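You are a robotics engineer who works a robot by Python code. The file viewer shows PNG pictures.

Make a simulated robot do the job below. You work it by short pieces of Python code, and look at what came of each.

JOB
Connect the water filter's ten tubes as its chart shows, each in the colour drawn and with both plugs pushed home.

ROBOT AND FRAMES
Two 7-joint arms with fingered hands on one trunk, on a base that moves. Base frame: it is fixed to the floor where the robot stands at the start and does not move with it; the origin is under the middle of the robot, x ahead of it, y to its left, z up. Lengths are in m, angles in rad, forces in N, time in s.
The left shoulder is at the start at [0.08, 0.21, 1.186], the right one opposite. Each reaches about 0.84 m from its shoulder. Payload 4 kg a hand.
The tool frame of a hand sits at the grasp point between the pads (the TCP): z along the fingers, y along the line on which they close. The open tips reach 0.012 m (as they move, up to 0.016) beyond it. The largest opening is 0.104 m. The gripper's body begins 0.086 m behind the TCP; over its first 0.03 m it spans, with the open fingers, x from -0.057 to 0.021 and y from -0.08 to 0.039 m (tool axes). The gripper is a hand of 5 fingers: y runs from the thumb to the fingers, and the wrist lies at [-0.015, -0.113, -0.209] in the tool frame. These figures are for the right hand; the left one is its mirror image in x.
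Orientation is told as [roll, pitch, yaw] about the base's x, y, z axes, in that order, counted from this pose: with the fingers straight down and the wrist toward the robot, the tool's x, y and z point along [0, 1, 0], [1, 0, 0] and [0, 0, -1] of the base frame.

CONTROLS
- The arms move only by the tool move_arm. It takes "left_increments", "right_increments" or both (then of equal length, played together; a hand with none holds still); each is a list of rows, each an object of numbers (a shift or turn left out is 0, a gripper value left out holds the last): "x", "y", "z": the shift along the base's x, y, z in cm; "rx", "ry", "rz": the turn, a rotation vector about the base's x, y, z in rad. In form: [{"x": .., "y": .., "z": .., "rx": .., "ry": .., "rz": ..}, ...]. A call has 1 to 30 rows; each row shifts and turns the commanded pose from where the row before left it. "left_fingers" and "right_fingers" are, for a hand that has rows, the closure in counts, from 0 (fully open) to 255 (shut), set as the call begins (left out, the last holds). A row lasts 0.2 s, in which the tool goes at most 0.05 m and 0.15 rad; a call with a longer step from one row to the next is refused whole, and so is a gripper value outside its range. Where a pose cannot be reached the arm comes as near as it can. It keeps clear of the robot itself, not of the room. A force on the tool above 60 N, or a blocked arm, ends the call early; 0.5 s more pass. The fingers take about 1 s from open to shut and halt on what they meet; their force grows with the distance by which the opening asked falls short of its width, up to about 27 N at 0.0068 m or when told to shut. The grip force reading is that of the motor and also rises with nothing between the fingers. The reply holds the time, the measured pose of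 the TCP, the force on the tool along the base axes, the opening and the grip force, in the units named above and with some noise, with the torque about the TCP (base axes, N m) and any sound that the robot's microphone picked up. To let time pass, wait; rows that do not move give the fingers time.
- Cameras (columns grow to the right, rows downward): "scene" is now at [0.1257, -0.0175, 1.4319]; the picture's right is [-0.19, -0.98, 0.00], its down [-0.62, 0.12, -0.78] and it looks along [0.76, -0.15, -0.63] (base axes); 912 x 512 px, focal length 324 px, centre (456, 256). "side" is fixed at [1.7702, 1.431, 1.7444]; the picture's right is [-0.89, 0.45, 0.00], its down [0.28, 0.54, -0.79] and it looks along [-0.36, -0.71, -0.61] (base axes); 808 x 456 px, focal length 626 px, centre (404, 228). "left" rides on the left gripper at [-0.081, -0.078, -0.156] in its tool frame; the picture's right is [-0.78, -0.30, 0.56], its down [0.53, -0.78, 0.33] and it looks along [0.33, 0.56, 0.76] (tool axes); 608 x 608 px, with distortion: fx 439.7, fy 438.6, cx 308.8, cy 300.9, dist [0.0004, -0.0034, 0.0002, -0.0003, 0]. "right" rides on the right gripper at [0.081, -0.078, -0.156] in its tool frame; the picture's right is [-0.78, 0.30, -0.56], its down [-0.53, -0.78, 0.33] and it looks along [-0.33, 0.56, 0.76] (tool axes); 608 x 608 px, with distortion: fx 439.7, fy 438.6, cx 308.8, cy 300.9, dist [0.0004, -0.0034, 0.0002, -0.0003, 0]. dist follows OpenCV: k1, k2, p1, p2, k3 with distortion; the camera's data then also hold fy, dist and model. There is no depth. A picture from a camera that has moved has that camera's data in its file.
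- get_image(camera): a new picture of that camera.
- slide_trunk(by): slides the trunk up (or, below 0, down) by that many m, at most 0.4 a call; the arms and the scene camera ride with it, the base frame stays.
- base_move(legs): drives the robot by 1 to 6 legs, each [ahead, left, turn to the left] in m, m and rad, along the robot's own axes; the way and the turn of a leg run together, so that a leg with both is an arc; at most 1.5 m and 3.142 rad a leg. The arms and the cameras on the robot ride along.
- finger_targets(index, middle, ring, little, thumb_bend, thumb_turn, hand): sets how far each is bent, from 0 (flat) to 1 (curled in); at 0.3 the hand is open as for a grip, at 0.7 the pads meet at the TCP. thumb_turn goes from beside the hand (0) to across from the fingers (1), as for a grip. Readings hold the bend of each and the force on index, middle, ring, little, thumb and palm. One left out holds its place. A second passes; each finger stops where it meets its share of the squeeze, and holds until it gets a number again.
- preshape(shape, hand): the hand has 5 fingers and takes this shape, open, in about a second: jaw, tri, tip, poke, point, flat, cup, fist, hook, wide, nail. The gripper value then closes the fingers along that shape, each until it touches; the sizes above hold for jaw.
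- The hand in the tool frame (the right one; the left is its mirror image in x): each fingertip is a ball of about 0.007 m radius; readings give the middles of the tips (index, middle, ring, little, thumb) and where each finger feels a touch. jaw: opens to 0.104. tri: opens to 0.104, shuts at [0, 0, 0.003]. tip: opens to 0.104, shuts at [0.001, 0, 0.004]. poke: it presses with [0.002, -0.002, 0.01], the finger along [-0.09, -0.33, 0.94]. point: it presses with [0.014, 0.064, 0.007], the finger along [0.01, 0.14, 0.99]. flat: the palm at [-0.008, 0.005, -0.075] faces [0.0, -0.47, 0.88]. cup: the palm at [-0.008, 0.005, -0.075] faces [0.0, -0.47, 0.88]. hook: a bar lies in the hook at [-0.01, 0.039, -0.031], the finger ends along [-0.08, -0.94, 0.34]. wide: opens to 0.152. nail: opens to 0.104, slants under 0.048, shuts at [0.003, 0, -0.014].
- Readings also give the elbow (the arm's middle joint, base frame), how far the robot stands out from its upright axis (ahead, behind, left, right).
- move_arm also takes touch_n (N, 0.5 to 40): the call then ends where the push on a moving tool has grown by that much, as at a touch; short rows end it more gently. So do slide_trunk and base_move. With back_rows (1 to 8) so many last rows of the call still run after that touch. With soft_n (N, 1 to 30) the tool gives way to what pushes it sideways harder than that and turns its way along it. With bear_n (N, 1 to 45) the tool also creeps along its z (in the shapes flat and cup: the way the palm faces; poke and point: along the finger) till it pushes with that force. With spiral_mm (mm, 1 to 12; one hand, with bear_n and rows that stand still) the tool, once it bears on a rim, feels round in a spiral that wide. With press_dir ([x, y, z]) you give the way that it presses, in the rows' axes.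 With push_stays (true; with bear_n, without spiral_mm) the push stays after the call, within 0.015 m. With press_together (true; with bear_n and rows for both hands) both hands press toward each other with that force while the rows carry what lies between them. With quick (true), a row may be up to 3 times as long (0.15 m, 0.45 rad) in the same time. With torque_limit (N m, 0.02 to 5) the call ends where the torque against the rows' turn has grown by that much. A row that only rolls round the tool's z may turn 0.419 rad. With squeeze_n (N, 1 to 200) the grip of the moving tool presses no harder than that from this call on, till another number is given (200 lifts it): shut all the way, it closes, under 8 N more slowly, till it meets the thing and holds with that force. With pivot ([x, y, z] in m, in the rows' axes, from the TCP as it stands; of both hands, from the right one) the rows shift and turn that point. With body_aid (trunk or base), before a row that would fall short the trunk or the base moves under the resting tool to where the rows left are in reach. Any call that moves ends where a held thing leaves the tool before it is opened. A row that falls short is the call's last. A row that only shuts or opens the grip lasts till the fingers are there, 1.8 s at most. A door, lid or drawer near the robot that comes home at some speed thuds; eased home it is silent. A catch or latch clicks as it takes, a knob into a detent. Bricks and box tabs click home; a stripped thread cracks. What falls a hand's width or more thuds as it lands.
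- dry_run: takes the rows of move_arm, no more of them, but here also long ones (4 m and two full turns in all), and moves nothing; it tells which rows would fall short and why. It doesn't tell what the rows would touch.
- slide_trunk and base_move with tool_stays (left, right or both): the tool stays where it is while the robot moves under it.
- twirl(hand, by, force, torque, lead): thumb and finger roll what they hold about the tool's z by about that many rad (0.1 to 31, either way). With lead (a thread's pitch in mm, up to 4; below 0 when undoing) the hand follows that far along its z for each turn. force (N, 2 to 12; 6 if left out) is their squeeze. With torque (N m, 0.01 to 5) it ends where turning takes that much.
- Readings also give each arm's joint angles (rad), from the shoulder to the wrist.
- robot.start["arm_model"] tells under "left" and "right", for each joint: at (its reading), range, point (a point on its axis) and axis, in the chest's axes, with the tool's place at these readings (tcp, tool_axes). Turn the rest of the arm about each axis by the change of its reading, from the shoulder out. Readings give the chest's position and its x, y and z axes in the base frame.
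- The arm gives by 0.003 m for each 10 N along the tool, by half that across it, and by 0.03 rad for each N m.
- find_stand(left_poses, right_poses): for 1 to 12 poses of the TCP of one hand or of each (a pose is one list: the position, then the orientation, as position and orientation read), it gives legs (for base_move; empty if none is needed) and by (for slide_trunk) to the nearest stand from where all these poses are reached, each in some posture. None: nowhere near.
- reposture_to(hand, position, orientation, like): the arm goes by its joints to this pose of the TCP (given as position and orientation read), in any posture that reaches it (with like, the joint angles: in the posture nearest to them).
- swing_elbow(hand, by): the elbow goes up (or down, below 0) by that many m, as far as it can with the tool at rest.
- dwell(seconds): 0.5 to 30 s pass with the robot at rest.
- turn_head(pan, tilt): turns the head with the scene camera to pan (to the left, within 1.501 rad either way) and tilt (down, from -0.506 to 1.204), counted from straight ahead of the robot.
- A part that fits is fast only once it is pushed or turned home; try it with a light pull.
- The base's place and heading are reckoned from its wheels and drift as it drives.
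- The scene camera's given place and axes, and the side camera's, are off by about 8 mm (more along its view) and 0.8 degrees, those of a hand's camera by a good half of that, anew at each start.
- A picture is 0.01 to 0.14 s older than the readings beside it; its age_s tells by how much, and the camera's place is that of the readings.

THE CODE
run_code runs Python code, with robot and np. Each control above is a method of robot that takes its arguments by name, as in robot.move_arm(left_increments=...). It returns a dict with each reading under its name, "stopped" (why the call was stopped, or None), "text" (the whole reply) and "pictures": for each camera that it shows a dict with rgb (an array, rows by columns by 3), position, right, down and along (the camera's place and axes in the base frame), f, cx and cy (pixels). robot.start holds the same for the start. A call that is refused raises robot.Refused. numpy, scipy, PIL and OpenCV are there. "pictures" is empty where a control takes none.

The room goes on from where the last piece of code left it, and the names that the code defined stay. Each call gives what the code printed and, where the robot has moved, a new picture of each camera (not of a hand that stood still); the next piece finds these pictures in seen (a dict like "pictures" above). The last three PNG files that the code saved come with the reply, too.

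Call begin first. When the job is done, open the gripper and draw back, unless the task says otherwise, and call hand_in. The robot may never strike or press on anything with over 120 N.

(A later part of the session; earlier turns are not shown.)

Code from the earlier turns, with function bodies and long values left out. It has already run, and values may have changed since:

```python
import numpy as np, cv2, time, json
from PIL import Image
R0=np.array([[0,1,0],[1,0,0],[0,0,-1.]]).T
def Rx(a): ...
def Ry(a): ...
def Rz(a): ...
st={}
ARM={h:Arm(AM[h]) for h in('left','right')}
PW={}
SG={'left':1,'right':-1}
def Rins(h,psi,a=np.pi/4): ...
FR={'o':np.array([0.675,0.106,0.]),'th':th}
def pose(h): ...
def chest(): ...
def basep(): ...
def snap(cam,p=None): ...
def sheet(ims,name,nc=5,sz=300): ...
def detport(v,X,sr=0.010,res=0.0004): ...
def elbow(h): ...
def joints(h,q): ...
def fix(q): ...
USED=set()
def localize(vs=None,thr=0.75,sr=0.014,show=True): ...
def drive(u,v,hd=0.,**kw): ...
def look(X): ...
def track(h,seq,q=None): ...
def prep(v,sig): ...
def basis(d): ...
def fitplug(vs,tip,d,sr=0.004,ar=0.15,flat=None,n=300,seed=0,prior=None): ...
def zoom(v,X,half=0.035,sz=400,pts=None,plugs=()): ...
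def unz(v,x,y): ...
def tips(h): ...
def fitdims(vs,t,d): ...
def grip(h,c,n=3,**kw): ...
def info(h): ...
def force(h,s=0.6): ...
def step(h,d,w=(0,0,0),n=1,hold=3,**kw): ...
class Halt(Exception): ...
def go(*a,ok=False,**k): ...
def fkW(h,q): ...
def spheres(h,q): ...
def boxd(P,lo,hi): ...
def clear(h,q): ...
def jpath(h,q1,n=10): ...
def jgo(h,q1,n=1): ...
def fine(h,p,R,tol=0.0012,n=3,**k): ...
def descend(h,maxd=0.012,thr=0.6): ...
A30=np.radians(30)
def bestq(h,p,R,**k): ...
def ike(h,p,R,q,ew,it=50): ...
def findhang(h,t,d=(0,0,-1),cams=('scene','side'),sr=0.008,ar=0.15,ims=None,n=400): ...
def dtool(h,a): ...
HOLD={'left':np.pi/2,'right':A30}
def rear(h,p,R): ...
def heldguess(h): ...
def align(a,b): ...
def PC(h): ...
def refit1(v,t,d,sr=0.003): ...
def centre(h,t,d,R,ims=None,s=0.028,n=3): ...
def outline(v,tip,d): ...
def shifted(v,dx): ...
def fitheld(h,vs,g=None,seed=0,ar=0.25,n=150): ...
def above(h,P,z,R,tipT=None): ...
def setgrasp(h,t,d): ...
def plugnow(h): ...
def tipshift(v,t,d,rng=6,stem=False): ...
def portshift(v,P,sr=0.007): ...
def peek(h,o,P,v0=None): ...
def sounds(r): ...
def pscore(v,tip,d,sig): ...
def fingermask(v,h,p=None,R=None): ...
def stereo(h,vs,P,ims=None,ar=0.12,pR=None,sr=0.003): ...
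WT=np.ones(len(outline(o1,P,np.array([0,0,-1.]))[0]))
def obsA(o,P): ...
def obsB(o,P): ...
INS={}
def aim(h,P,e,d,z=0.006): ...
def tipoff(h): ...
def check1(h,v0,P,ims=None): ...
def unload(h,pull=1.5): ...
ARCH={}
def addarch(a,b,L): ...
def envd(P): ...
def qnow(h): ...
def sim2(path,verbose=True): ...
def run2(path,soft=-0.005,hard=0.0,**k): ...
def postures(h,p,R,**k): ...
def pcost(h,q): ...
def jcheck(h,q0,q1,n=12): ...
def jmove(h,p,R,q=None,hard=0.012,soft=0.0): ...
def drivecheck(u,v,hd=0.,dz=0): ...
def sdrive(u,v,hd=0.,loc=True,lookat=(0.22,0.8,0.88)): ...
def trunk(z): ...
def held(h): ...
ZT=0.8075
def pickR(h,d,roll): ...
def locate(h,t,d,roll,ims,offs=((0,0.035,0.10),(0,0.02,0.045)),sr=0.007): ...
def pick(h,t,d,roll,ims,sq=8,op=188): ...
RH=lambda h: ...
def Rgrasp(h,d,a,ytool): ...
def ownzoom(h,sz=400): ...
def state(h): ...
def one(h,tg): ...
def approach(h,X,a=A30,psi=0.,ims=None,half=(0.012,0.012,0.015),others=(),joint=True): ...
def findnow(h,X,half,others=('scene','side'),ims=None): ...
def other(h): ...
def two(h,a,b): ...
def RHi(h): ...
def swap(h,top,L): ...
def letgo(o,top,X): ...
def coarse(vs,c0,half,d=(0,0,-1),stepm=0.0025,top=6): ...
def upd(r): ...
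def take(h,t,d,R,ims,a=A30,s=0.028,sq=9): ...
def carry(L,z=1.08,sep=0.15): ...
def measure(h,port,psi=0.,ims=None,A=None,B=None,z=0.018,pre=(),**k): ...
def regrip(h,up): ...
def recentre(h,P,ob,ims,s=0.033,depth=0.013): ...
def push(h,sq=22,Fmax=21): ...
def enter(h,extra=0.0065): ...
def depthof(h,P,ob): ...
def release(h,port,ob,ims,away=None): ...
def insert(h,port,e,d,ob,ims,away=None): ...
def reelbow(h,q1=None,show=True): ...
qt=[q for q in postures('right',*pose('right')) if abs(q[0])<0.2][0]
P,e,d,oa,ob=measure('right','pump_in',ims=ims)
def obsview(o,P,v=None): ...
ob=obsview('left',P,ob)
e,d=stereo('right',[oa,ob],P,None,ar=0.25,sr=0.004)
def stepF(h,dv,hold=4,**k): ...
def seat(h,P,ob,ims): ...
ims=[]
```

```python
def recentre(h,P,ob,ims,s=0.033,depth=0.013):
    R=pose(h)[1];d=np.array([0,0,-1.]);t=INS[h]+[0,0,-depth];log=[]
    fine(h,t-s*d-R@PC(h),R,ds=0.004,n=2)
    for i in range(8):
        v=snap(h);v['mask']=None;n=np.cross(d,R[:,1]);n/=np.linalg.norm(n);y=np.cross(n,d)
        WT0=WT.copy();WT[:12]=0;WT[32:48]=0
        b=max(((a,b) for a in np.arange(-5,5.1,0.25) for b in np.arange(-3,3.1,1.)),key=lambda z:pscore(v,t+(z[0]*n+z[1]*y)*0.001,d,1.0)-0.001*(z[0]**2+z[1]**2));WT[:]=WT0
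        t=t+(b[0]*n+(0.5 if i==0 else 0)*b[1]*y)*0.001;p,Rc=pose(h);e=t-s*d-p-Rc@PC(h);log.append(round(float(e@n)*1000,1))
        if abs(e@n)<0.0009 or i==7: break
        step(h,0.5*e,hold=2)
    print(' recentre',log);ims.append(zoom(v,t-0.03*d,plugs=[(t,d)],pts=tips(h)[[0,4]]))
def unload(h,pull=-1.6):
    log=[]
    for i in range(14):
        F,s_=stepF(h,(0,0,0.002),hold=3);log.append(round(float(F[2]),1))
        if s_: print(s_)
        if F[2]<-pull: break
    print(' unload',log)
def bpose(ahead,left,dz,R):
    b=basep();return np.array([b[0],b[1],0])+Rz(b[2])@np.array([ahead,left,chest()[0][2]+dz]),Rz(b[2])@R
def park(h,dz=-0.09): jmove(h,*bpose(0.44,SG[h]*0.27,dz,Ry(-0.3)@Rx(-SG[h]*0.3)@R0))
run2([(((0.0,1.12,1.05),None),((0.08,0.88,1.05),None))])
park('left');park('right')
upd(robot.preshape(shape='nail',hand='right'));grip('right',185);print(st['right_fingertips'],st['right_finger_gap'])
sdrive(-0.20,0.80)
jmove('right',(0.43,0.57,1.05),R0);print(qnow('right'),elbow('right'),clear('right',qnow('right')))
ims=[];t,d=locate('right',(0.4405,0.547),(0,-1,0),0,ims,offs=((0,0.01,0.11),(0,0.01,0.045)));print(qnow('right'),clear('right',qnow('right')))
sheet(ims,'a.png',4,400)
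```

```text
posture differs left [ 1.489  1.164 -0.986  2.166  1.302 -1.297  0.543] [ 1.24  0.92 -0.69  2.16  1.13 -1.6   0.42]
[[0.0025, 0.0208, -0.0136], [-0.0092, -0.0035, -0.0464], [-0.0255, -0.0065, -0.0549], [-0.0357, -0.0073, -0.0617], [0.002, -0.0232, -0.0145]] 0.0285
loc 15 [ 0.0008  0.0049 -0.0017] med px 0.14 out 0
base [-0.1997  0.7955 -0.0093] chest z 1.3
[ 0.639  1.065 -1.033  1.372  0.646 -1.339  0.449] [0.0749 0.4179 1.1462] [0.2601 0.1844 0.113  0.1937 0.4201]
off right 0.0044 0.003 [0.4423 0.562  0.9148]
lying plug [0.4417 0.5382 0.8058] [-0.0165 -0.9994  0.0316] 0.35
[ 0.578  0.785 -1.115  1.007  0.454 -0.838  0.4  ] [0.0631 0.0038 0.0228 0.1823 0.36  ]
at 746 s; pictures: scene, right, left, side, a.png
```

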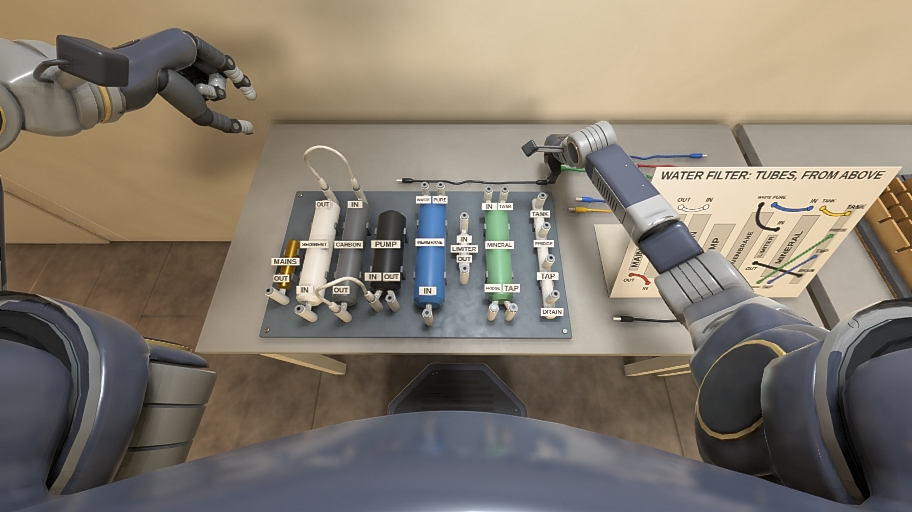

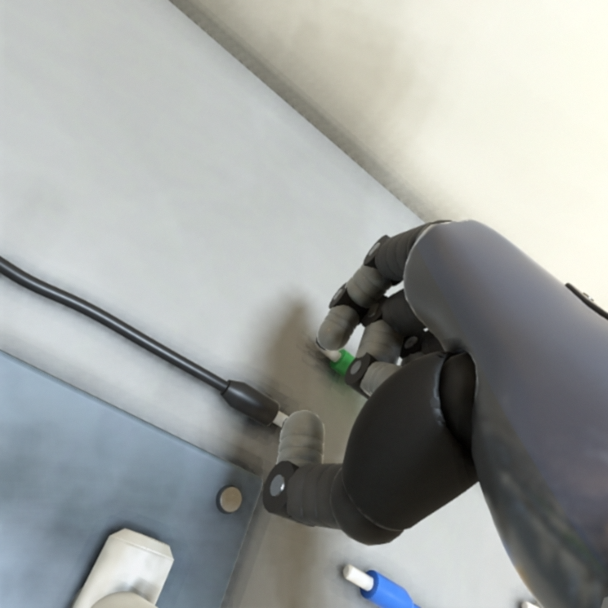

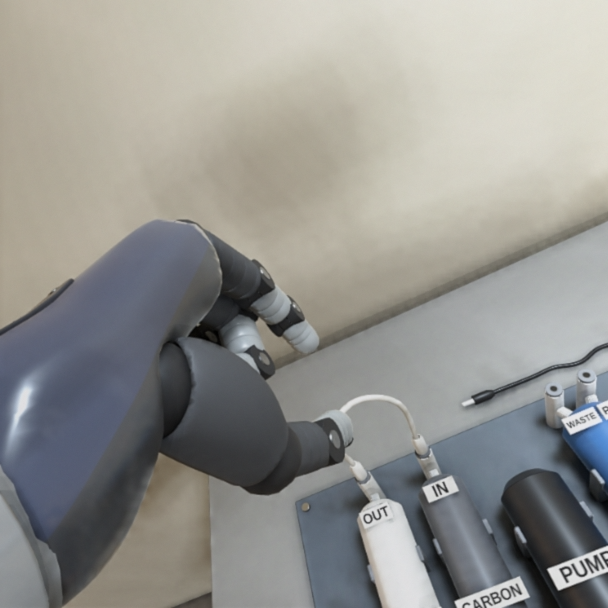

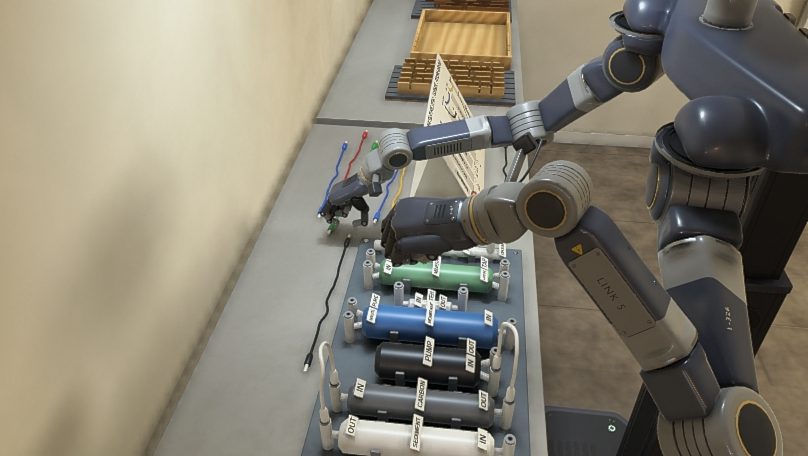

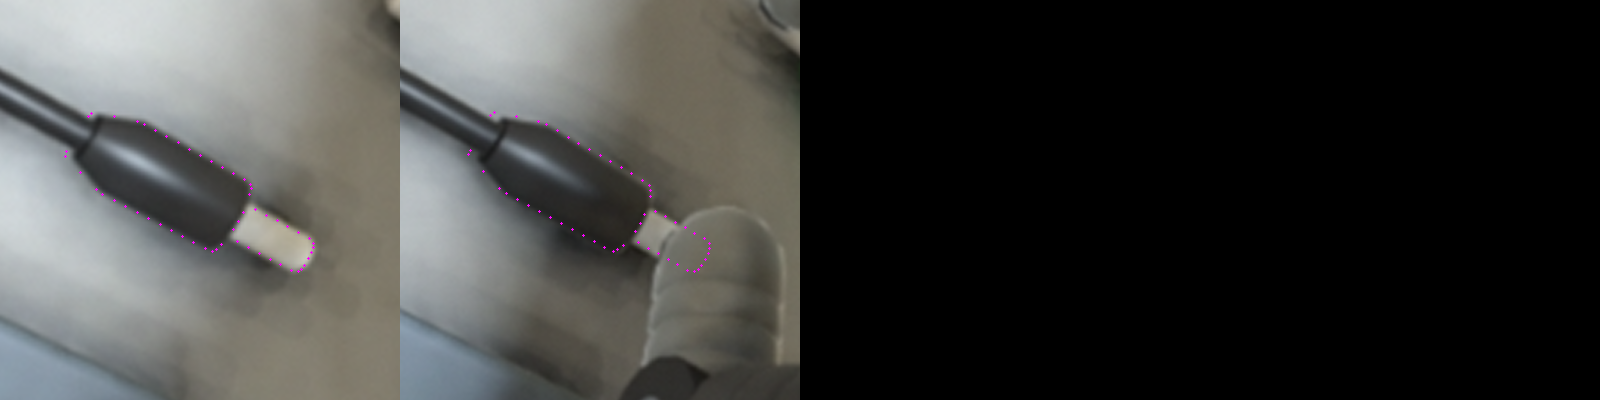

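```python
import inspect, time
info('right'); info('left')
print(basep(), chest())
```

```text
right p [0.4411 0.5673 0.8518] F [-0.3 -0.  -0.5] gap 0.0285 grip 0.1 ff [0.1, 0.0, 0.1, 0.0, 0.1, 0.0] tips [0.0025, 0.0208, -0.0136] [0.002, -0.0232, -0.0145]
left p [0.2414 1.0649 1.2119] F [ 0.3  0.3 -0. ] gap 0.0318 grip 0.0 ff [0.0, 0.0, 0.0, 0.0, 0.1, 0.1] tips [0.0003, 0.0216, 0.004] [-0.0003, -0.0226, 0.0032]
[-0.1997  0.7955 -0.0093] (array([-0.1992,  0.7926,  1.3008]), array([[ 1.    ,  0.0045,  0.0023],
       [-0.0045,  1.    ,  0.0005],
       [-0.0024, -0.0005,  1.    ]]))
at 746 s; pictures: none, as the robot has not moved
```

```python
vs={c:snap(c) for c in ('scene','side','right')}
for c,v in vs.items(): Image.fromarray(v['rgb']).resize((v['rgb'].shape[1]*2,v['rgb'].shape[0]*2),Image.BICUBIC).save(c+'_now.png') if c!='right' else Image.fromarray(v['rgb']).save(c+'_now.png')
print(qnow('right').round(2), elbow('right'), pose('right'))
```

```text
[ 0.58  0.78 -1.12  1.01  0.45 -0.84  0.4 ] [0.0378 0.4549 1.0805] (array([0.4411, 0.5673, 0.8518]), array([[ 0.0083,  0.9999,  0.006 ],
       [ 1.    , -0.0083, -0.    ],
       [ 0.    ,  0.006 , -1.    ]]))
at 746 s; pictures: scene_now.png, side_now.png, right_now.png
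```

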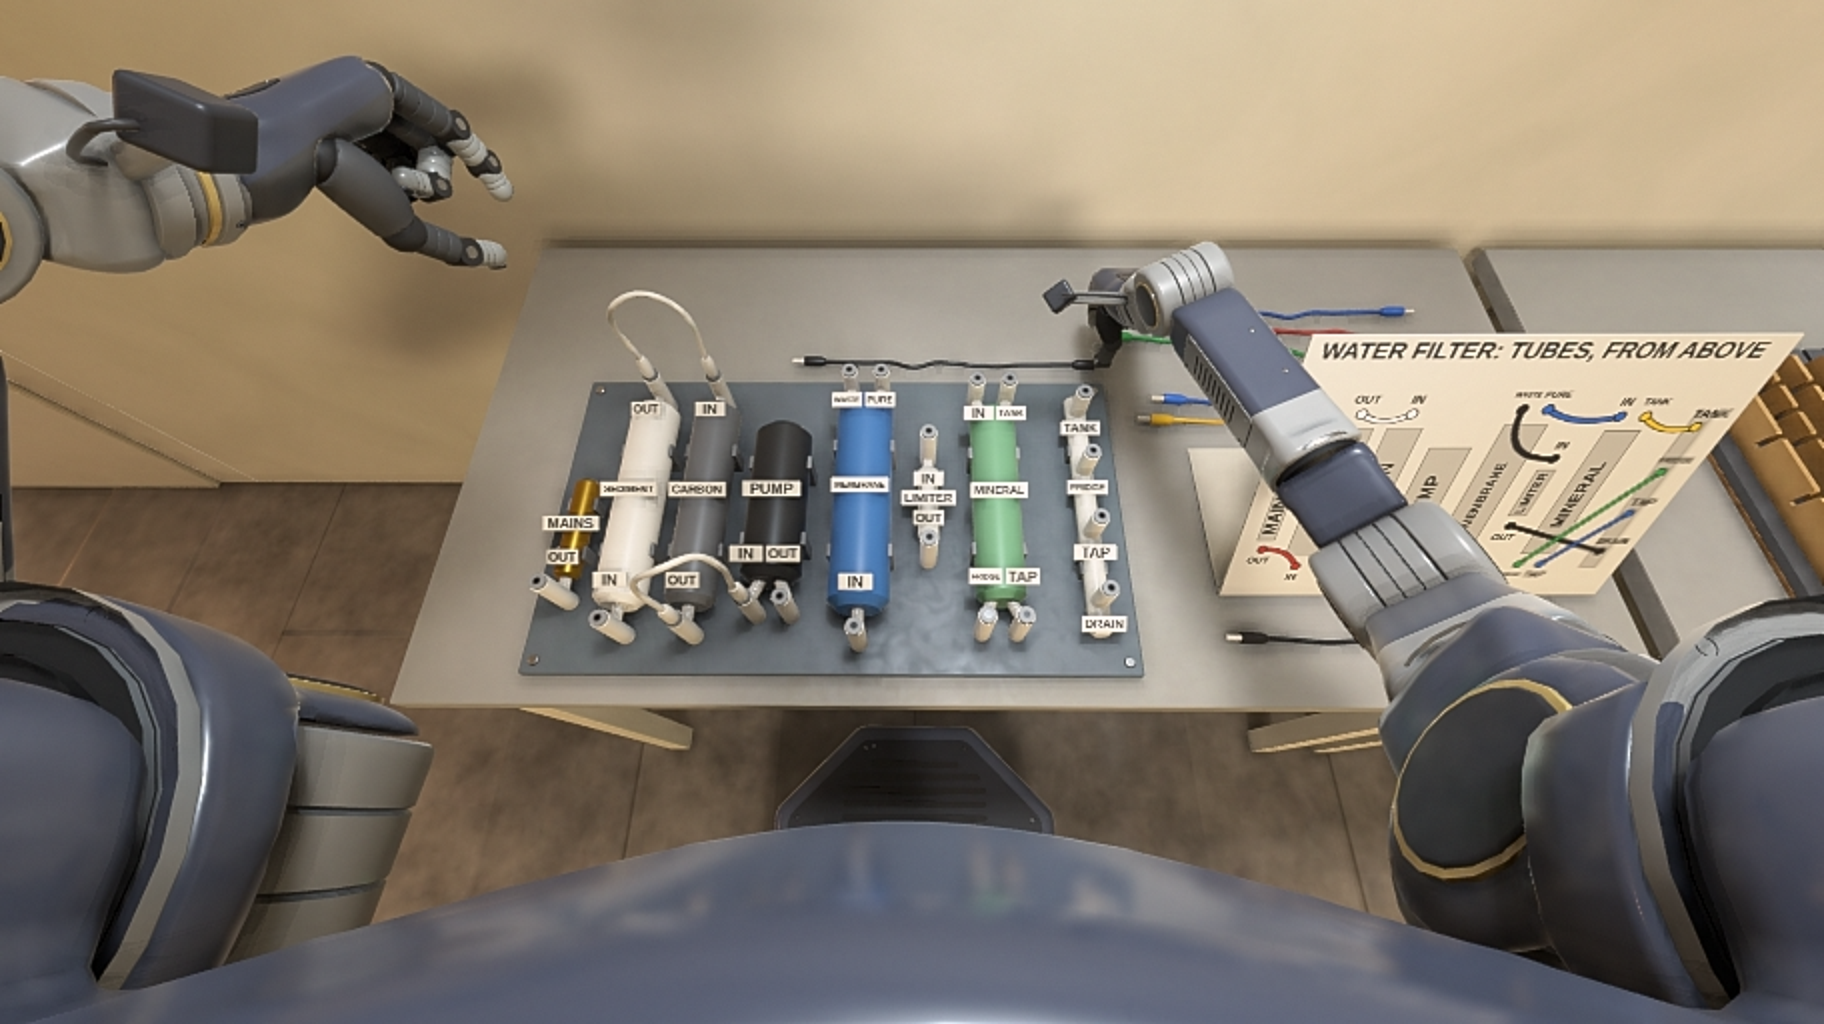

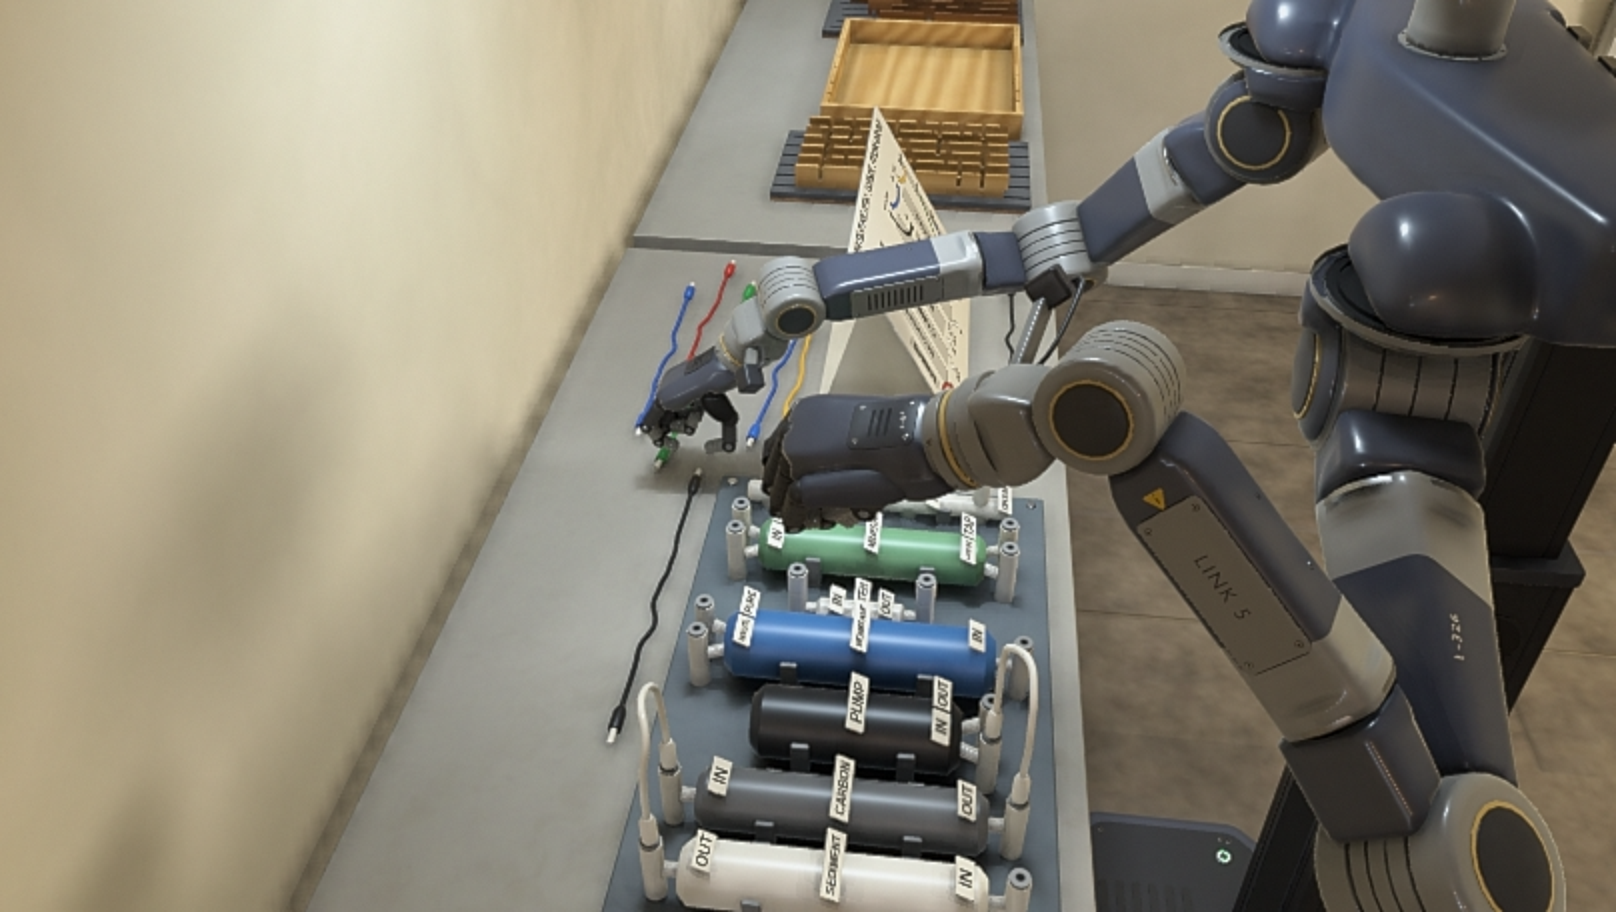

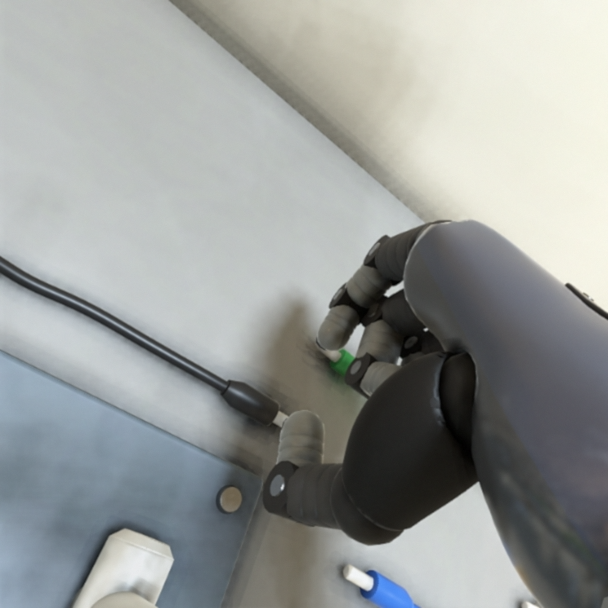

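```python
h='right'
p0,R_=pose(h)
r=drive(-0.19,0.87,0,tool_stays='right');print(r['stopped'])
look((0.25,0.8,0.88));localize();print(basep(),pose(h)[0],p0,elbow(h),qnow(h).round(2))
pcn=np.array([0.0025,-0.001,-0.014])
G=t-0.028*d
R=pickR(h,np.r_[d[:2],0]/np.linalg.norm(d[:2]),0.)
sim2([one(h,(G-R@pcn+[0,0,0.02],R)),one(h,(G-R@pcn+[0,0,0.002],R))])
print(G, ZT)
print(st['right_fingertips'])
```

```text
None
loc 16 [-0.0012 -0.0016 -0.0009] med px 0.14 out 0
[-0.1879  0.868   0.0056] [0.4408 0.5688 0.8515] [0.4411 0.5673 0.8518] [0.0288 0.5057 1.0826] [ 0.76  0.79 -1.12  1.    0.6  -0.8   0.17]
ik 0.0000 arms 0.425 tab/filt/chart/wall/tubes [0.019 0.005 0.035 0.177 0.355] span 0.000
ik 0.0000 arms 0.422 tab/filt/chart/wall/tubes [0.001 0.006 0.037 0.177 0.355] span 0.000
[0.4422 0.5662 0.8049] 0.8075
[[0.0025, 0.0208, -0.0136], [-0.0092, -0.0035, -0.0464], [-0.0255, -0.0065, -0.0549], [-0.0357, -0.0073, -0.0617], [0.002, -0.0232, -0.0145]]
at 749 s; pictures: scene, left, side
```

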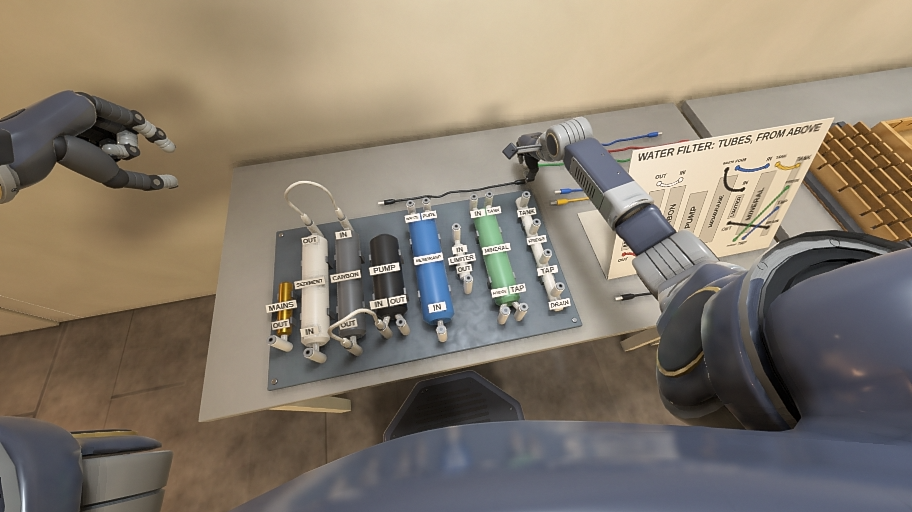

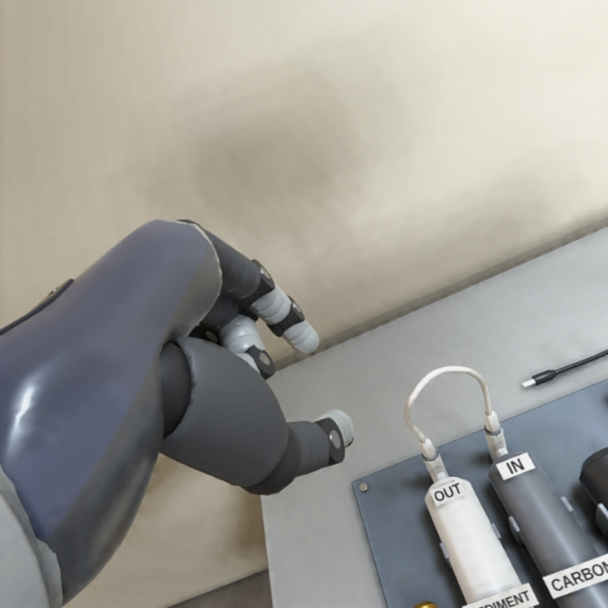

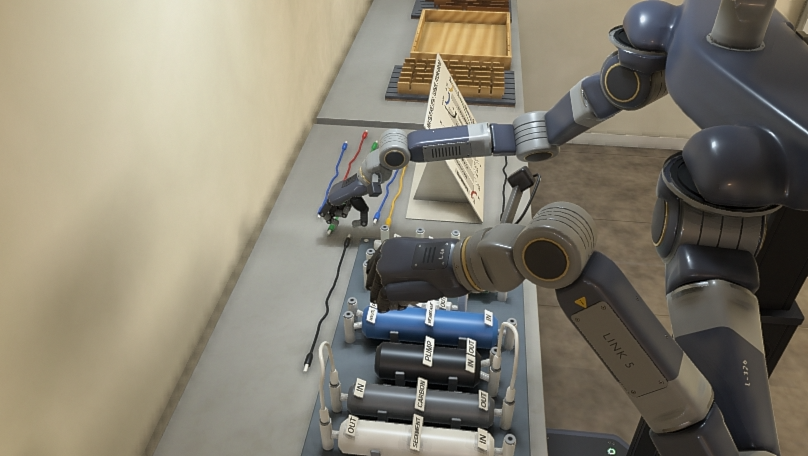

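```python
ims=[]
grip(h,197,n=3);info(h)
fine(h,G-R@pcn+[0,0,0.022],R,ds=0.01)
v=snap(h);t,d,s=refit1(v,t,d);G=t-0.028*d;print(t,d,s);ims.append(zoom(v,G,plugs=[(t,d)],pts=tips(h)[[0,4]],half=0.045))
fine(h,G-R@pcn+[0,0,0.011],R,ds=0.005)
v=snap(h);ims.append(zoom(v,G,plugs=[(t,d)],pts=tips(h)[[0,4]],half=0.045))
ok=descend(h,0.016,0.6);print(ok,(pose(h)[0]+pose(h)[1]@pcn-G)*1000);info(h);print(st.get(h+'_touch'),tips(h)[[0,4]])
v=snap(h);ims.append(zoom(v,G,plugs=[(t,d)],pts=tips(h)[[0,4]],half=0.045))
ims.append(zoom(snap('side'),G,half=0.07))
sheet(ims,'a.png',4,400)
```

```text
right p [0.4407 0.5689 0.8515] F [-0.2 -0.  -0.2] gap 0.0236 grip 0.1 ff [0.1, 0.0, 0.1, 0.1, 0.0, 0.0] tips [0.0018, 0.0189, -0.0136] [0.002, -0.0205, -0.0153]
[0.4418 0.539  0.8053] [-0.0116 -0.9994  0.0318] 0.3719905718325875
True [ 0.1343 -0.2044 11.761 ]
right p [0.4432 0.5642 0.8022] F [-0.4  0.4  1.7] gap 0.0236 grip 0.0 ff [0.0, 0.0, 0.1, 0.1, 1.9, 0.0] tips [0.0019, 0.0189, -0.0142] [0.0029, -0.0199, -0.0146]
[None, None, None, None, [-0.0004, -0.0439, -0.0106]] [[0.4621 0.5658 0.8164]
 [0.4234 0.5674 0.8168]]
at 755 s; pictures: scene, right, side, a.png
```

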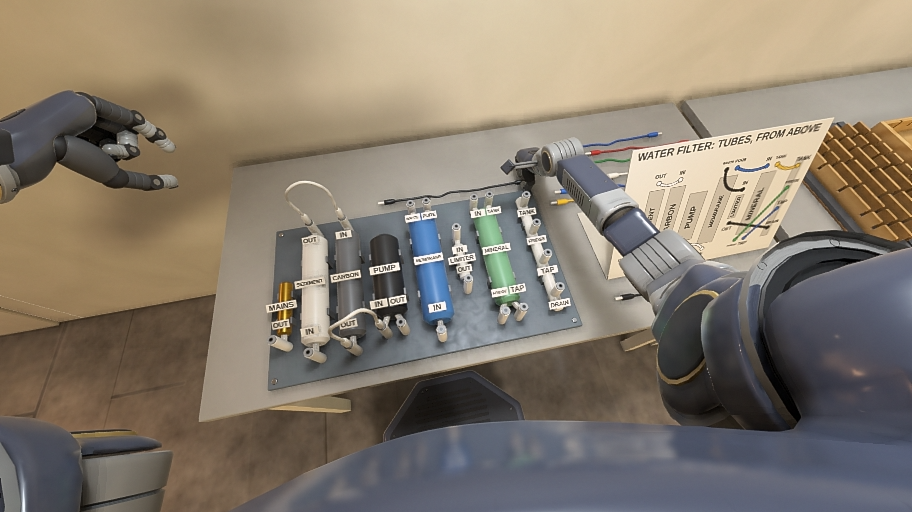

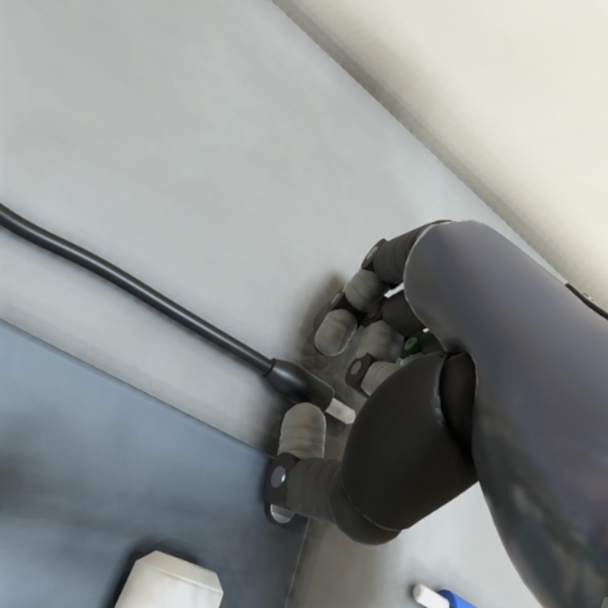

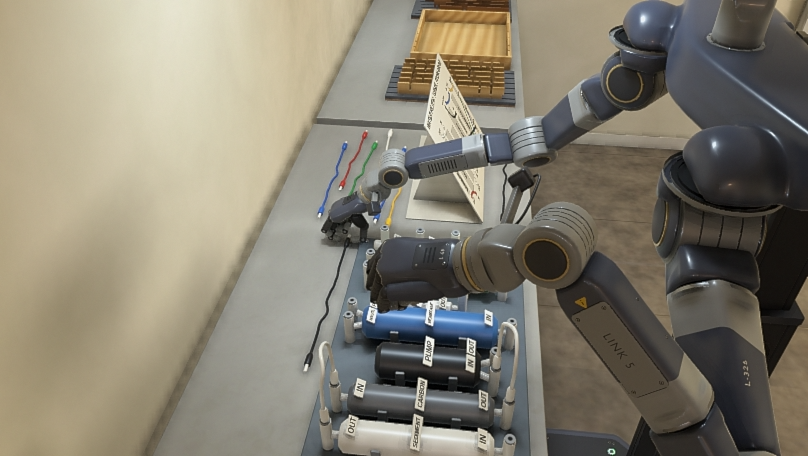

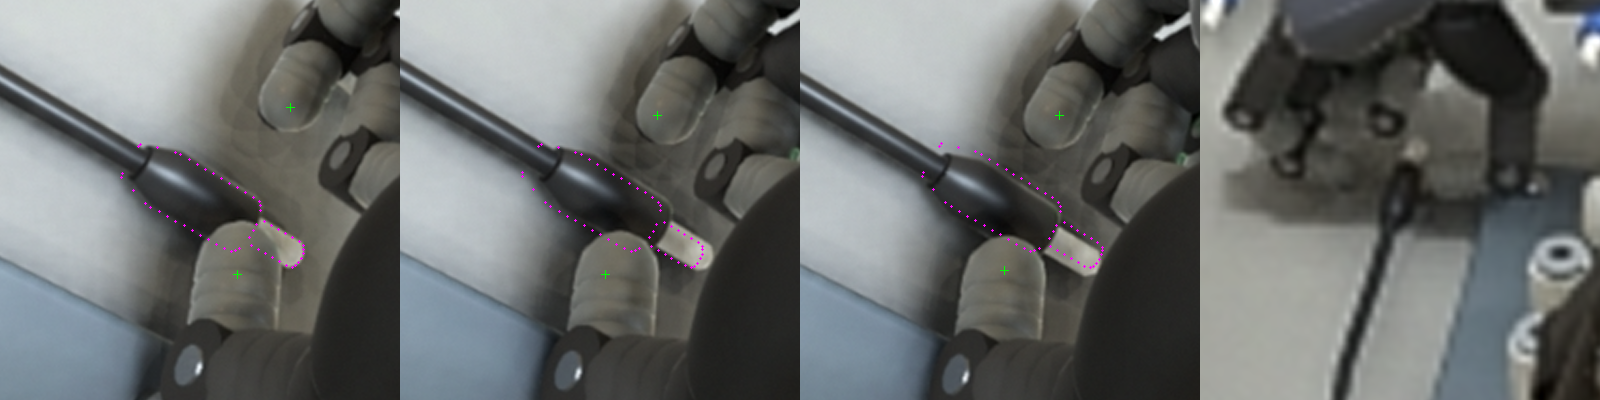

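```python
ims=[]
step(h,(0,0,0.045),n=3)
upd(robot.preshape(shape='tip',hand=h));grip(h,192,n=3);info(h)
fine(h,np.r_[G[:2],G[2]+0.02]-R@PC(h),R,ds=0.01)
v=snap(h);t,d,s=refit1(v,t,d);G=t-0.028*d;print(t,d,s)
fine(h,np.r_[G[:2],G[2]+0.009]-R@PC(h),R,ds=0.005)
ok=descend(h,0.016,0.6);print(ok,(pose(h)[0]+pose(h)[1]@PC(h)-G)*1000);info(h);print(st.get(h+'_touch'),tips(h)[[0,4]])
ims.append(zoom(snap(h),G,plugs=[(t,d)],pts=tips(h)[[0,4]]))
r=grip(h,255,n=8,squeeze_n=5,bear_n=2);print(r['stopped']);info(h);state(h);print(tips(h)[[0,4]])
ims.append(zoom(snap(h),G,plugs=[(t,d)],pts=tips(h)[[0,4]]))
step(h,(0.004,0,0.016),n=3);info(h);state(h)
ims.append(zoom(snap(h),pose(h)[0],pts=tips(h)[[0,4]]))
for i in range(3):
    upd(robot.dwell(seconds=5));state(h)
ims.append(zoom(snap(h),pose(h)[0],pts=tips(h)[[0,4]]))
sheet(ims,'a.png',4,400)
```

```text
right p [0.442  0.5654 0.8444] F [0.1 0.1 0. ] gap 0.0233 grip 0.1 ff [0.1, 0.1, 0.0, 0.0, 0.0, 0.0] tips [-0.0002, 0.0202, 0.0039] [0.0001, -0.0212, 0.0038]
[0.4422 0.538  0.8055] [-0.003  -0.9998  0.0191] 0.36746108786198456
True [0.7677 0.4792 4.0291]
right p [0.4445 0.5659 0.8125] F [ 0.  -0.4  1.2] gap 0.0249 grip 0.0 ff [0.4, 0.1, 0.0, 0.0, 1.7, 0.0] tips [-0.0002, 0.0202, 0.0039] [0.0001, -0.0212, 0.0038]
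[[0.0036, 0.0219, 0.0119], None, None, None, [0.0032, -0.023, 0.0118]] [[0.4647 0.5653 0.8086]
 [0.4233 0.5665 0.8087]]
None
right p [0.4446 0.566  0.8128] F [ 0.2 -0.1  2.4] gap 0.0052 grip 5.0 ff [7.4, 0.0, 0.0, 0.1, 5.5, 0.0] tips [0.0011, 0.0117, 0.0044] [0.0001, -0.0122, 0.0038]
right 770 gap 0.0052 ff 7.4 5.5 touch [[0.0008, 0.0075, 0.0054], [-0.0007, -0.0074, 0.0039]]
[[0.4563 0.5668 0.8084]
 [0.4324 0.5663 0.809 ]]
right p [0.4479 0.5651 0.828 ] F [ 0.3  0.1 -0.3] gap 0.0051 grip 5.2 ff [5.1, 0.1, 0.0, 0.0, 5.2, 0.0] tips [0.0017, 0.0111, 0.0053] [0.0001, -0.0122, 0.0038]
right 771 gap 0.0051 ff 5.1 5.2 touch [[0.0014, 0.0062, 0.0051], [-0.0001, -0.0066, 0.0043]]
right 776 gap 0.0051 ff 5.2 5.1 touch [[0.0012, 0.0062, 0.0051], [-0.0004, -0.0071, 0.0042]]
right 781 gap 0.0051 ff 5.2 5.2 touch [[0.0003, 0.0054, 0.0046], [-0.0002, -0.0081, 0.0043]]
right 786 gap 0.0051 ff 5.2 5.2 touch [[0.001, 0.0064, 0.0046], [0.0001, -0.0068, 0.0043]]
at 786 s; pictures: scene, right, side, a.png
```

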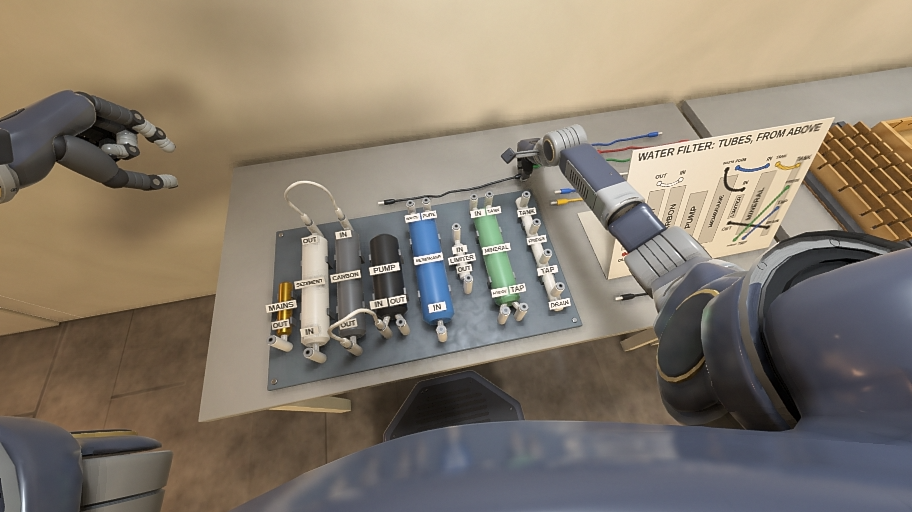

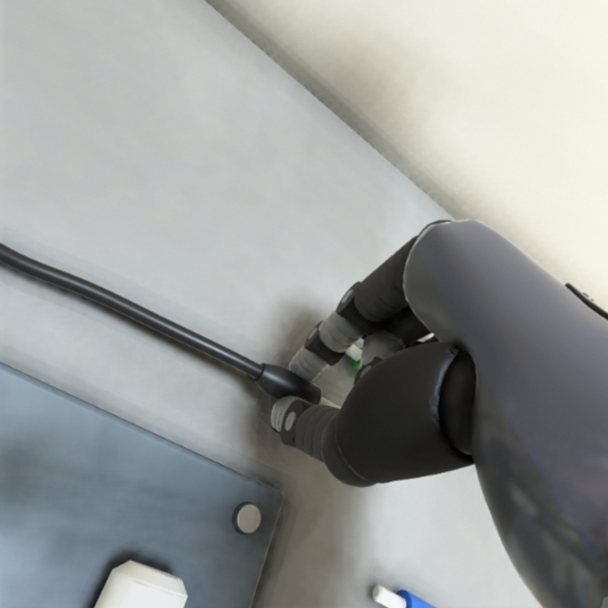

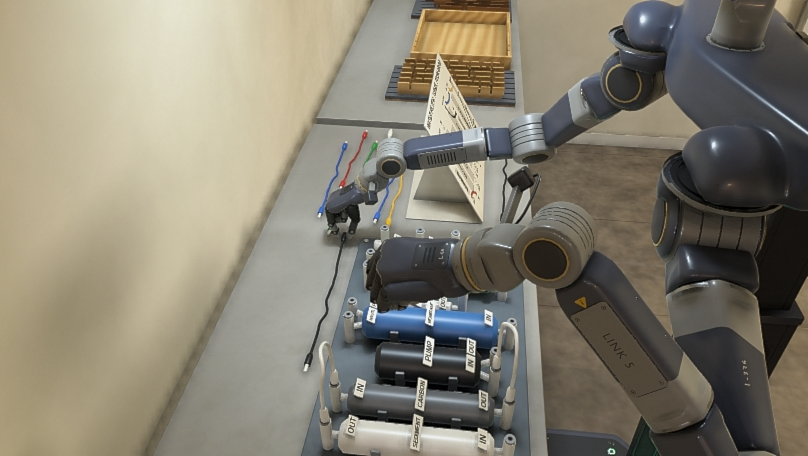

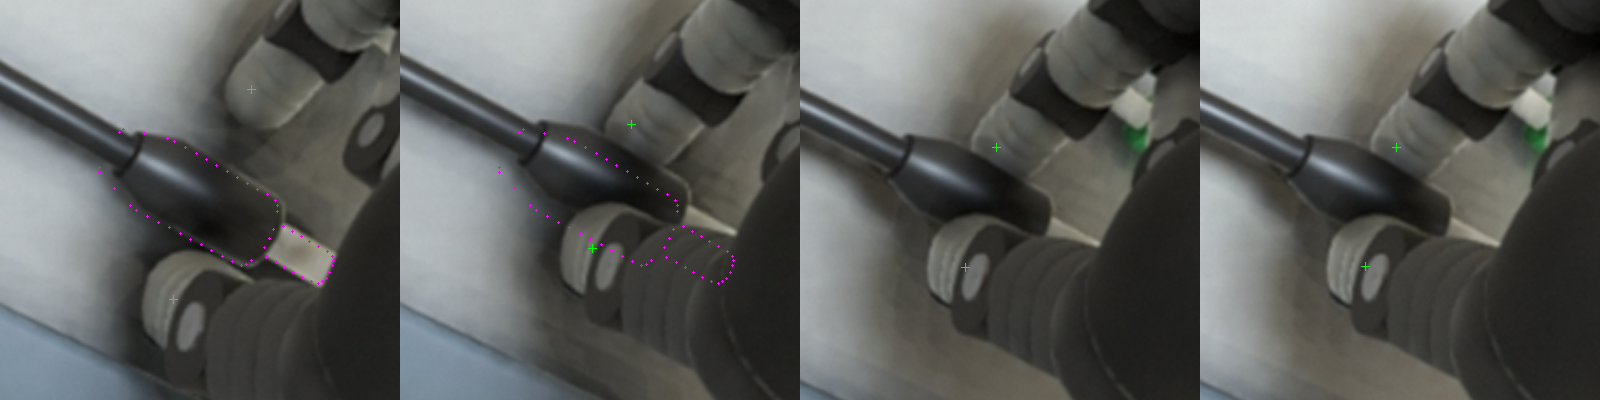

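```python
HOLD['right']=np.pi/2
print([k for k in robot.start.keys()])
print([l for l in robot.start['text'].split('\n') if 'trunk' in l.lower()][:5])
print({k:(a[:,2].max().round(3)) for k,a in ARCH.items()})
print(ARM['right'].lo if hasattr(ARM['right'],'lo') else '', ARM['right'].hi if hasattr(ARM['right'],'hi') else '')
print({k:st[k] for k in st if 'trunk' in k or 'chest' in k})
```

```text
['stopped', 'text', 'time_s', 'left_position', 'left_orientation', 'left_wrist_force', 'left_torque', 'left_finger_gap', 'left_grip_force', 'left_shape', 'left_bend', 'left_finger forces', 'left_fingertips', 'left_joint angles', 'left_elbow', 'right_position', 'right_orientation', 'right_wrist_force', 'right_torque', 'right_finger_gap', 'right_grip_force', 'right_shape', 'right_bend', 'right_finger forces', 'right_fingertips', 'right_joint angles', 'right_elbow', 'trunk travel left (down, up)', 'robot x, y, heading', 'stands out', 'chest position', 'chest axes', 'head pan, tilt', 'pictures', 'arm_model']
['trunk travel left (down, up): [-0.561, 0.279]']
{'sed_out': np.float64(1.013), 'car_out': np.float64(1.015)}
 
{'trunk travel left (down, up)': [-0.676, 0.164], 'chest position': [1.0022, 0.9396, 1.3001], 'chest axes': [[0.8376, -0.5463, -0.0023], [0.5463, 0.8376, -0.0003], [0.0021, -0.001, 1.0]]}
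at 786 s; pictures: none, as the robot has not moved
```

```python
import contextlib
_chest_real=chest
@contextlib.contextmanager
def vchest(u,v,z,hd=0.):
    global chest
    chest=lambda:(np.array([u,v,z]),Rz(hd))
    try: yield
    finally: chest=_chest_real
@contextlib.contextmanager
def varch(lst):
    A0=dict(ARCH);U0=set(USED)
    for a in lst: addarch(*a)
    try: yield
    finally:
        ARCH.clear();ARCH.update(A0);USED.clear();USED.update(U0)
AR=dict(red=('mains','sed_in',.233),blueA=('pure','min_in',.28),yellow=('min_tank','tank',.233),blackA=('waste','lim_in',.32),blueB=('min_tap','tap',.28),green=('min_fr','fridge',.36),blackB=('lim_out','drain',.32),white=('pump_out','mem_in',.233))
def search(h,t,d,rolls,vs,zs,us=(-0.17,),top=3,hds=(0.,)):
    out=[];d=np.array(d,float);d/=np.linalg.norm(d);G=np.array([t[0],t[1],0.8085])-0.028*d
    for roll in rolls:
        R=pickR(h,d,roll);p=G-R@PC(h)
        for u in us:
          for hd in hds:
            for v in vs:
                for z in zs:
                    with vchest(u,v,z,hd):
                        for ew in((0.4,0.35,-0.8),(0.6,0.75,-0.2)):
                            q,e=ike(h,p,R,[0.5,0.7,-0.7,1.8,0.5,-1.4,0.3],np.array(ew)*[1,SG[h],1],it=30)
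                            if e<0.001:
                                c=clear(h,q);out.append((min(c[1]+0.01,c[2]-0.01,c[3],c[4]+0.015),roll,u,v,z,hd,c.round(3),q.round(2)))
    out.sort(key=lambda x:-x[0])
    for o in out[:top]: print(h,'roll',o[1],'base',o[2:6],o[6],o[7])
    if not out: print(h,'none')
    return out
t0=time.time()
with varch([AR[k] for k in('red','blueA','yellow','blackA')]):
    print({k:(a[:,2].max().round(3)) for k,a in ARCH.items()})
    for nm,tt,dd in(('blue2',(0.387,0.49),(0.05,1,0)),('green',(0.491,0.547),(0.1,1,0))):
        print(nm);search('left',tt,dd,(-0.2,0,0.2),(0.3,0.4,0.5),(1.25,1.35,1.45),top=2);search('right',tt,dd,(-0.3,0),(0.7,0.8),(1.25,1.35,1.45),top=1)
    print('black R');search('right',(0.442,0.538),(0,-1,0),(0,0.2),(0.7,0.8),(1.25,1.35,1.45),top=1);search('left',(0.442,0.538),(0,-1,0),(-0.2,0),(0.3,0.4),(1.25,1.35,1.45),top=1)
    print('black L');search('right',(0.445,0.957),(0,1,0),(-0.2,0,0.2),(1.1,1.2),(1.25,1.35,1.45),top=1);search('left',(0.445,0.957),(0,1,0),(-0.2,0,0.2),(0.7,0.8),(1.25,1.35,1.45),top=1)
print(time.time()-t0)
```

```text
{'sed_out': np.float64(1.013), 'car_out': np.float64(1.015), 'mains': np.float64(1.013), 'pure': np.float64(1.025), 'min_tank': np.float64(1.009), 'waste': np.float64(1.043)}
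blue2
left roll 0.2 base (-0.17, 0.3, 1.35, 0.0) [0.019 0.039 0.018 0.233 0.039] [ 0.77  0.58 -1.38  1.05  0.55 -0.56  0.41]
left roll 0.2 base (-0.17, 0.3, 1.25, 0.0) [0.019 0.039 0.018 0.233 0.039] [ 0.83  0.56 -1.22  1.37  0.5  -0.91  0.37]
right none
green
left roll -0.2 base (-0.17, 0.4, 1.25, 0.0) [0.019 0.063 0.047 0.131 0.025] [ 0.24  1.16 -1.77  0.84  0.68 -0.81  0.92]
left roll -0.2 base (-0.17, 0.5, 1.25, 0.0) [0.019 0.063 0.051 0.131 0.022] [-0.08  1.14 -1.63  0.61  0.66 -0.87  0.95]
right none
black R
right roll 0 base (-0.17, 0.8, 1.35, 0.0) [ 0.02   0.007  0.028  0.177 -0.004] [ 0.52  0.64 -1.02  0.8   0.38 -0.6   0.3 ]
left none
black L
right none
left roll 0 base (-0.17, 0.8, 1.35, 0.0) [ 0.02   0.002  0.383  0.173 -0.011] [ 0.27  0.68 -1.06  0.76  0.2  -0.66  0.69]
6.303880214691162
at 786 s; pictures: none, as the robot has not moved
```

```python
p,R=pose(h)
fine(h,np.r_[0.443,0.522,p[2]],R,ds=0.008)
state(h)
step(h,(0,0,-0.012),n=3);ok=descend(h,0.008,6.5) if False else None
info(h)
grip(h,185,n=3);HOLD[h]=None
ims=[zoom(snap(h),pose(h)[0],pts=tips(h)[[0,4]],half=0.05)]
step(h,(0,0,0.05),n=3)
ims.append(zoom(snap(h),pose(h)[0]-[0,0,0.05],half=0.08))
sheet(ims,'a.png',2,400)
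def inscl(h,port,psis,bu,bv,z):
    o=[]
    for psi in psis:
        R=Rins(h,psi,A30);p=PW[port]+[0,0,0.017]-R@PC(h)
        with vchest(bu,bv,z):
            q,e=ike(h,p,R,[0.5,0.7,-0.7,1.8,0.5,-1.4,0.3],np.array((0.4,0.45,-0.8))*[1,SG[h],1],it=30)
            c=clear(h,q);o.append((psi,round(float(c[4]),3),round(float(c[2]),3)) if e<0.001 else (psi,None))
    return o
for order in (['red','white','blueA','yellow','blackA','blueB','green','blackB'],['red','blueA','yellow','blackA','blueB','green','blackB','white']):
    print(order)
    for i,k in enumerate(order):
        a,b,L=AR[k];um=(PW[a][0]+PW[b][0])/2;bu=min(-0.2,um-0.59);bv=(PW[a][1]+PW[b][1])/2
        with varch([AR[j] for j in order[:i]]):
            print('  ',k,'L',inscl('left',a,(-0.4,0,0.4),bu,bv,1.35),'R',inscl('right',b,(-0.4,0,0.4),bu,bv,1.35))
```

```text
right 788 gap 0.0051 ff 5.2 5.2 touch [[0.0012, 0.0057, 0.0053], [0.0012, -0.0069, 0.0043]]
right p [0.4423 0.5226 0.8159] F [-0.3 -0.   0. ] gap 0.0051 grip 5.1 ff [5.2, 0.0, 0.1, 0.1, 5.2, 0.0] tips [0.0017, 0.0111, 0.0053] [0.0001, -0.0122, 0.0038]
['red', 'white', 'blueA', 'yellow', 'blackA', 'blueB', 'green', 'blackB']
   red L [(-0.4, 0.142, 0.709), (0, 0.145, 0.721), (0.4, 0.13, 0.71)] R [(-0.4, -0.012, 0.562), (0, -0.029, 0.538), (0.4, -0.029, 0.495)]
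   white L [(-0.4, -0.034, 0.463), (0, -0.025, 0.475), (0.4, -0.012, 0.48)] R [(-0.4, 0.118, 0.335), (0, 0.109, 0.322), (0.4, 0.097, 0.287)]
   blueA L [(-0.4, 0.049, 0.393), (0, 0.037, 0.364), (0.4, 0.025, 0.333)] R [(-0.4, 0.211, 0.132), (0, 0.252, 0.084), (0.4, 0.277, 0.043)]
   yellow L [(-0.4, -0.026, 0.241), (0, -0.025, 0.212), (0.4, -0.011, 0.181)] R [(-0.4, 0.124, 0.037), (0, 0.12, -0.004), (0.4, 0.109, -0.045)]
   blackA L [(-0.4, 0.024, 0.431), (0, 0.039, 0.402), (0.4, 0.032, 0.371)] R [(-0.4, 0.042, 0.205), (0, 0.029, 0.162), (0.4, 0.01, 0.118)]
   blueB L [(-0.4, 0.033, 0.224), (0, 0.063, 0.236), (0.4, 0.075, 0.247)] R [(-0.4, 0.122, 0.057), (0, 0.112, 0.045), (0.4, 0.103, 0.035)]
   green L [(-0.4, 0.003, 0.261), (0, 0.025, 0.273), (0.4, 0.039, 0.284)] R [(-0.4, 0.02, 0.042), (0, 0.03, 0.023), (0.4, None)]
   blackB L [(-0.4, 0.004, 0.308), (0, -0.022, 0.319), (0.4, -0.006, 0.319)] R [(-0.4, 0.046, 0.095), (0, 0.035, 0.081), (0.4, 0.028, 0.077)]
['red', 'blueA', 'yellow', 'blackA', 'blueB', 'green', 'blackB', 'white']
   red L [(-0.4, 0.142, 0.709), (0, 0.145, 0.721), (0.4, 0.13, 0.71)] R [(-0.4, -0.012, 0.562), (0, -0.029, 0.538), (0.4, -0.029, 0.495)]
   blueA L [(-0.4, 0.049, 0.393), (0, 0.037, 0.364), (0.4, 0.025, 0.333)] R [(-0.4, 0.29, 0.132), (0, 0.308, 0.084), (0.4, 0.297, 0.043)]
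   yellow L [(-0.4, -0.026, 0.241), (0, -0.025, 0.212), (0.4, -0.011, 0.181)] R [(-0.4, 0.124, 0.037), (0, 0.12, -0.004), (0.4, 0.109, -0.045)]
   blackA L [(-0.4, 0.024, 0.431), (0, 0.039, 0.402), (0.4, 0.032, 0.371)] R [(-0.4, 0.042, 0.205), (0, 0.029, 0.162), (0.4, 0.01, 0.118)]
   blueB L [(-0.4, 0.118, 0.224), (0, 0.172, 0.236), (0.4, 0.185, 0.247)] R [(-0.4, 0.122, 0.057), (0, 0.112, 0.045), (0.4, 0.103, 0.035)]
   green L [(-0.4, 0.032, 0.261), (0, 0.039, 0.273), (0.4, 0.039, 0.284)] R [(-0.4, 0.02, 0.042), (0, 0.03, 0.023), (0.4, None)]
   blackB L [(-0.4, 0.029, 0.308), (0, 0.059, 0.319), (0.4, 0.057, 0.319)] R [(-0.4, 0.046, 0.095), (0, 0.035, 0.081), (0.4, 0.028, 0.077)]
   white L [(-0.4, -0.034, 0.463), (0, -0.025, 0.475), (0.4, -0.012, 0.48)] R [(-0.4, 0.048, 0.335), (0, 0.031, 0.322), (0.4, 0.022, 0.287)]
at 792 s; pictures: scene, right, side, a.png
```

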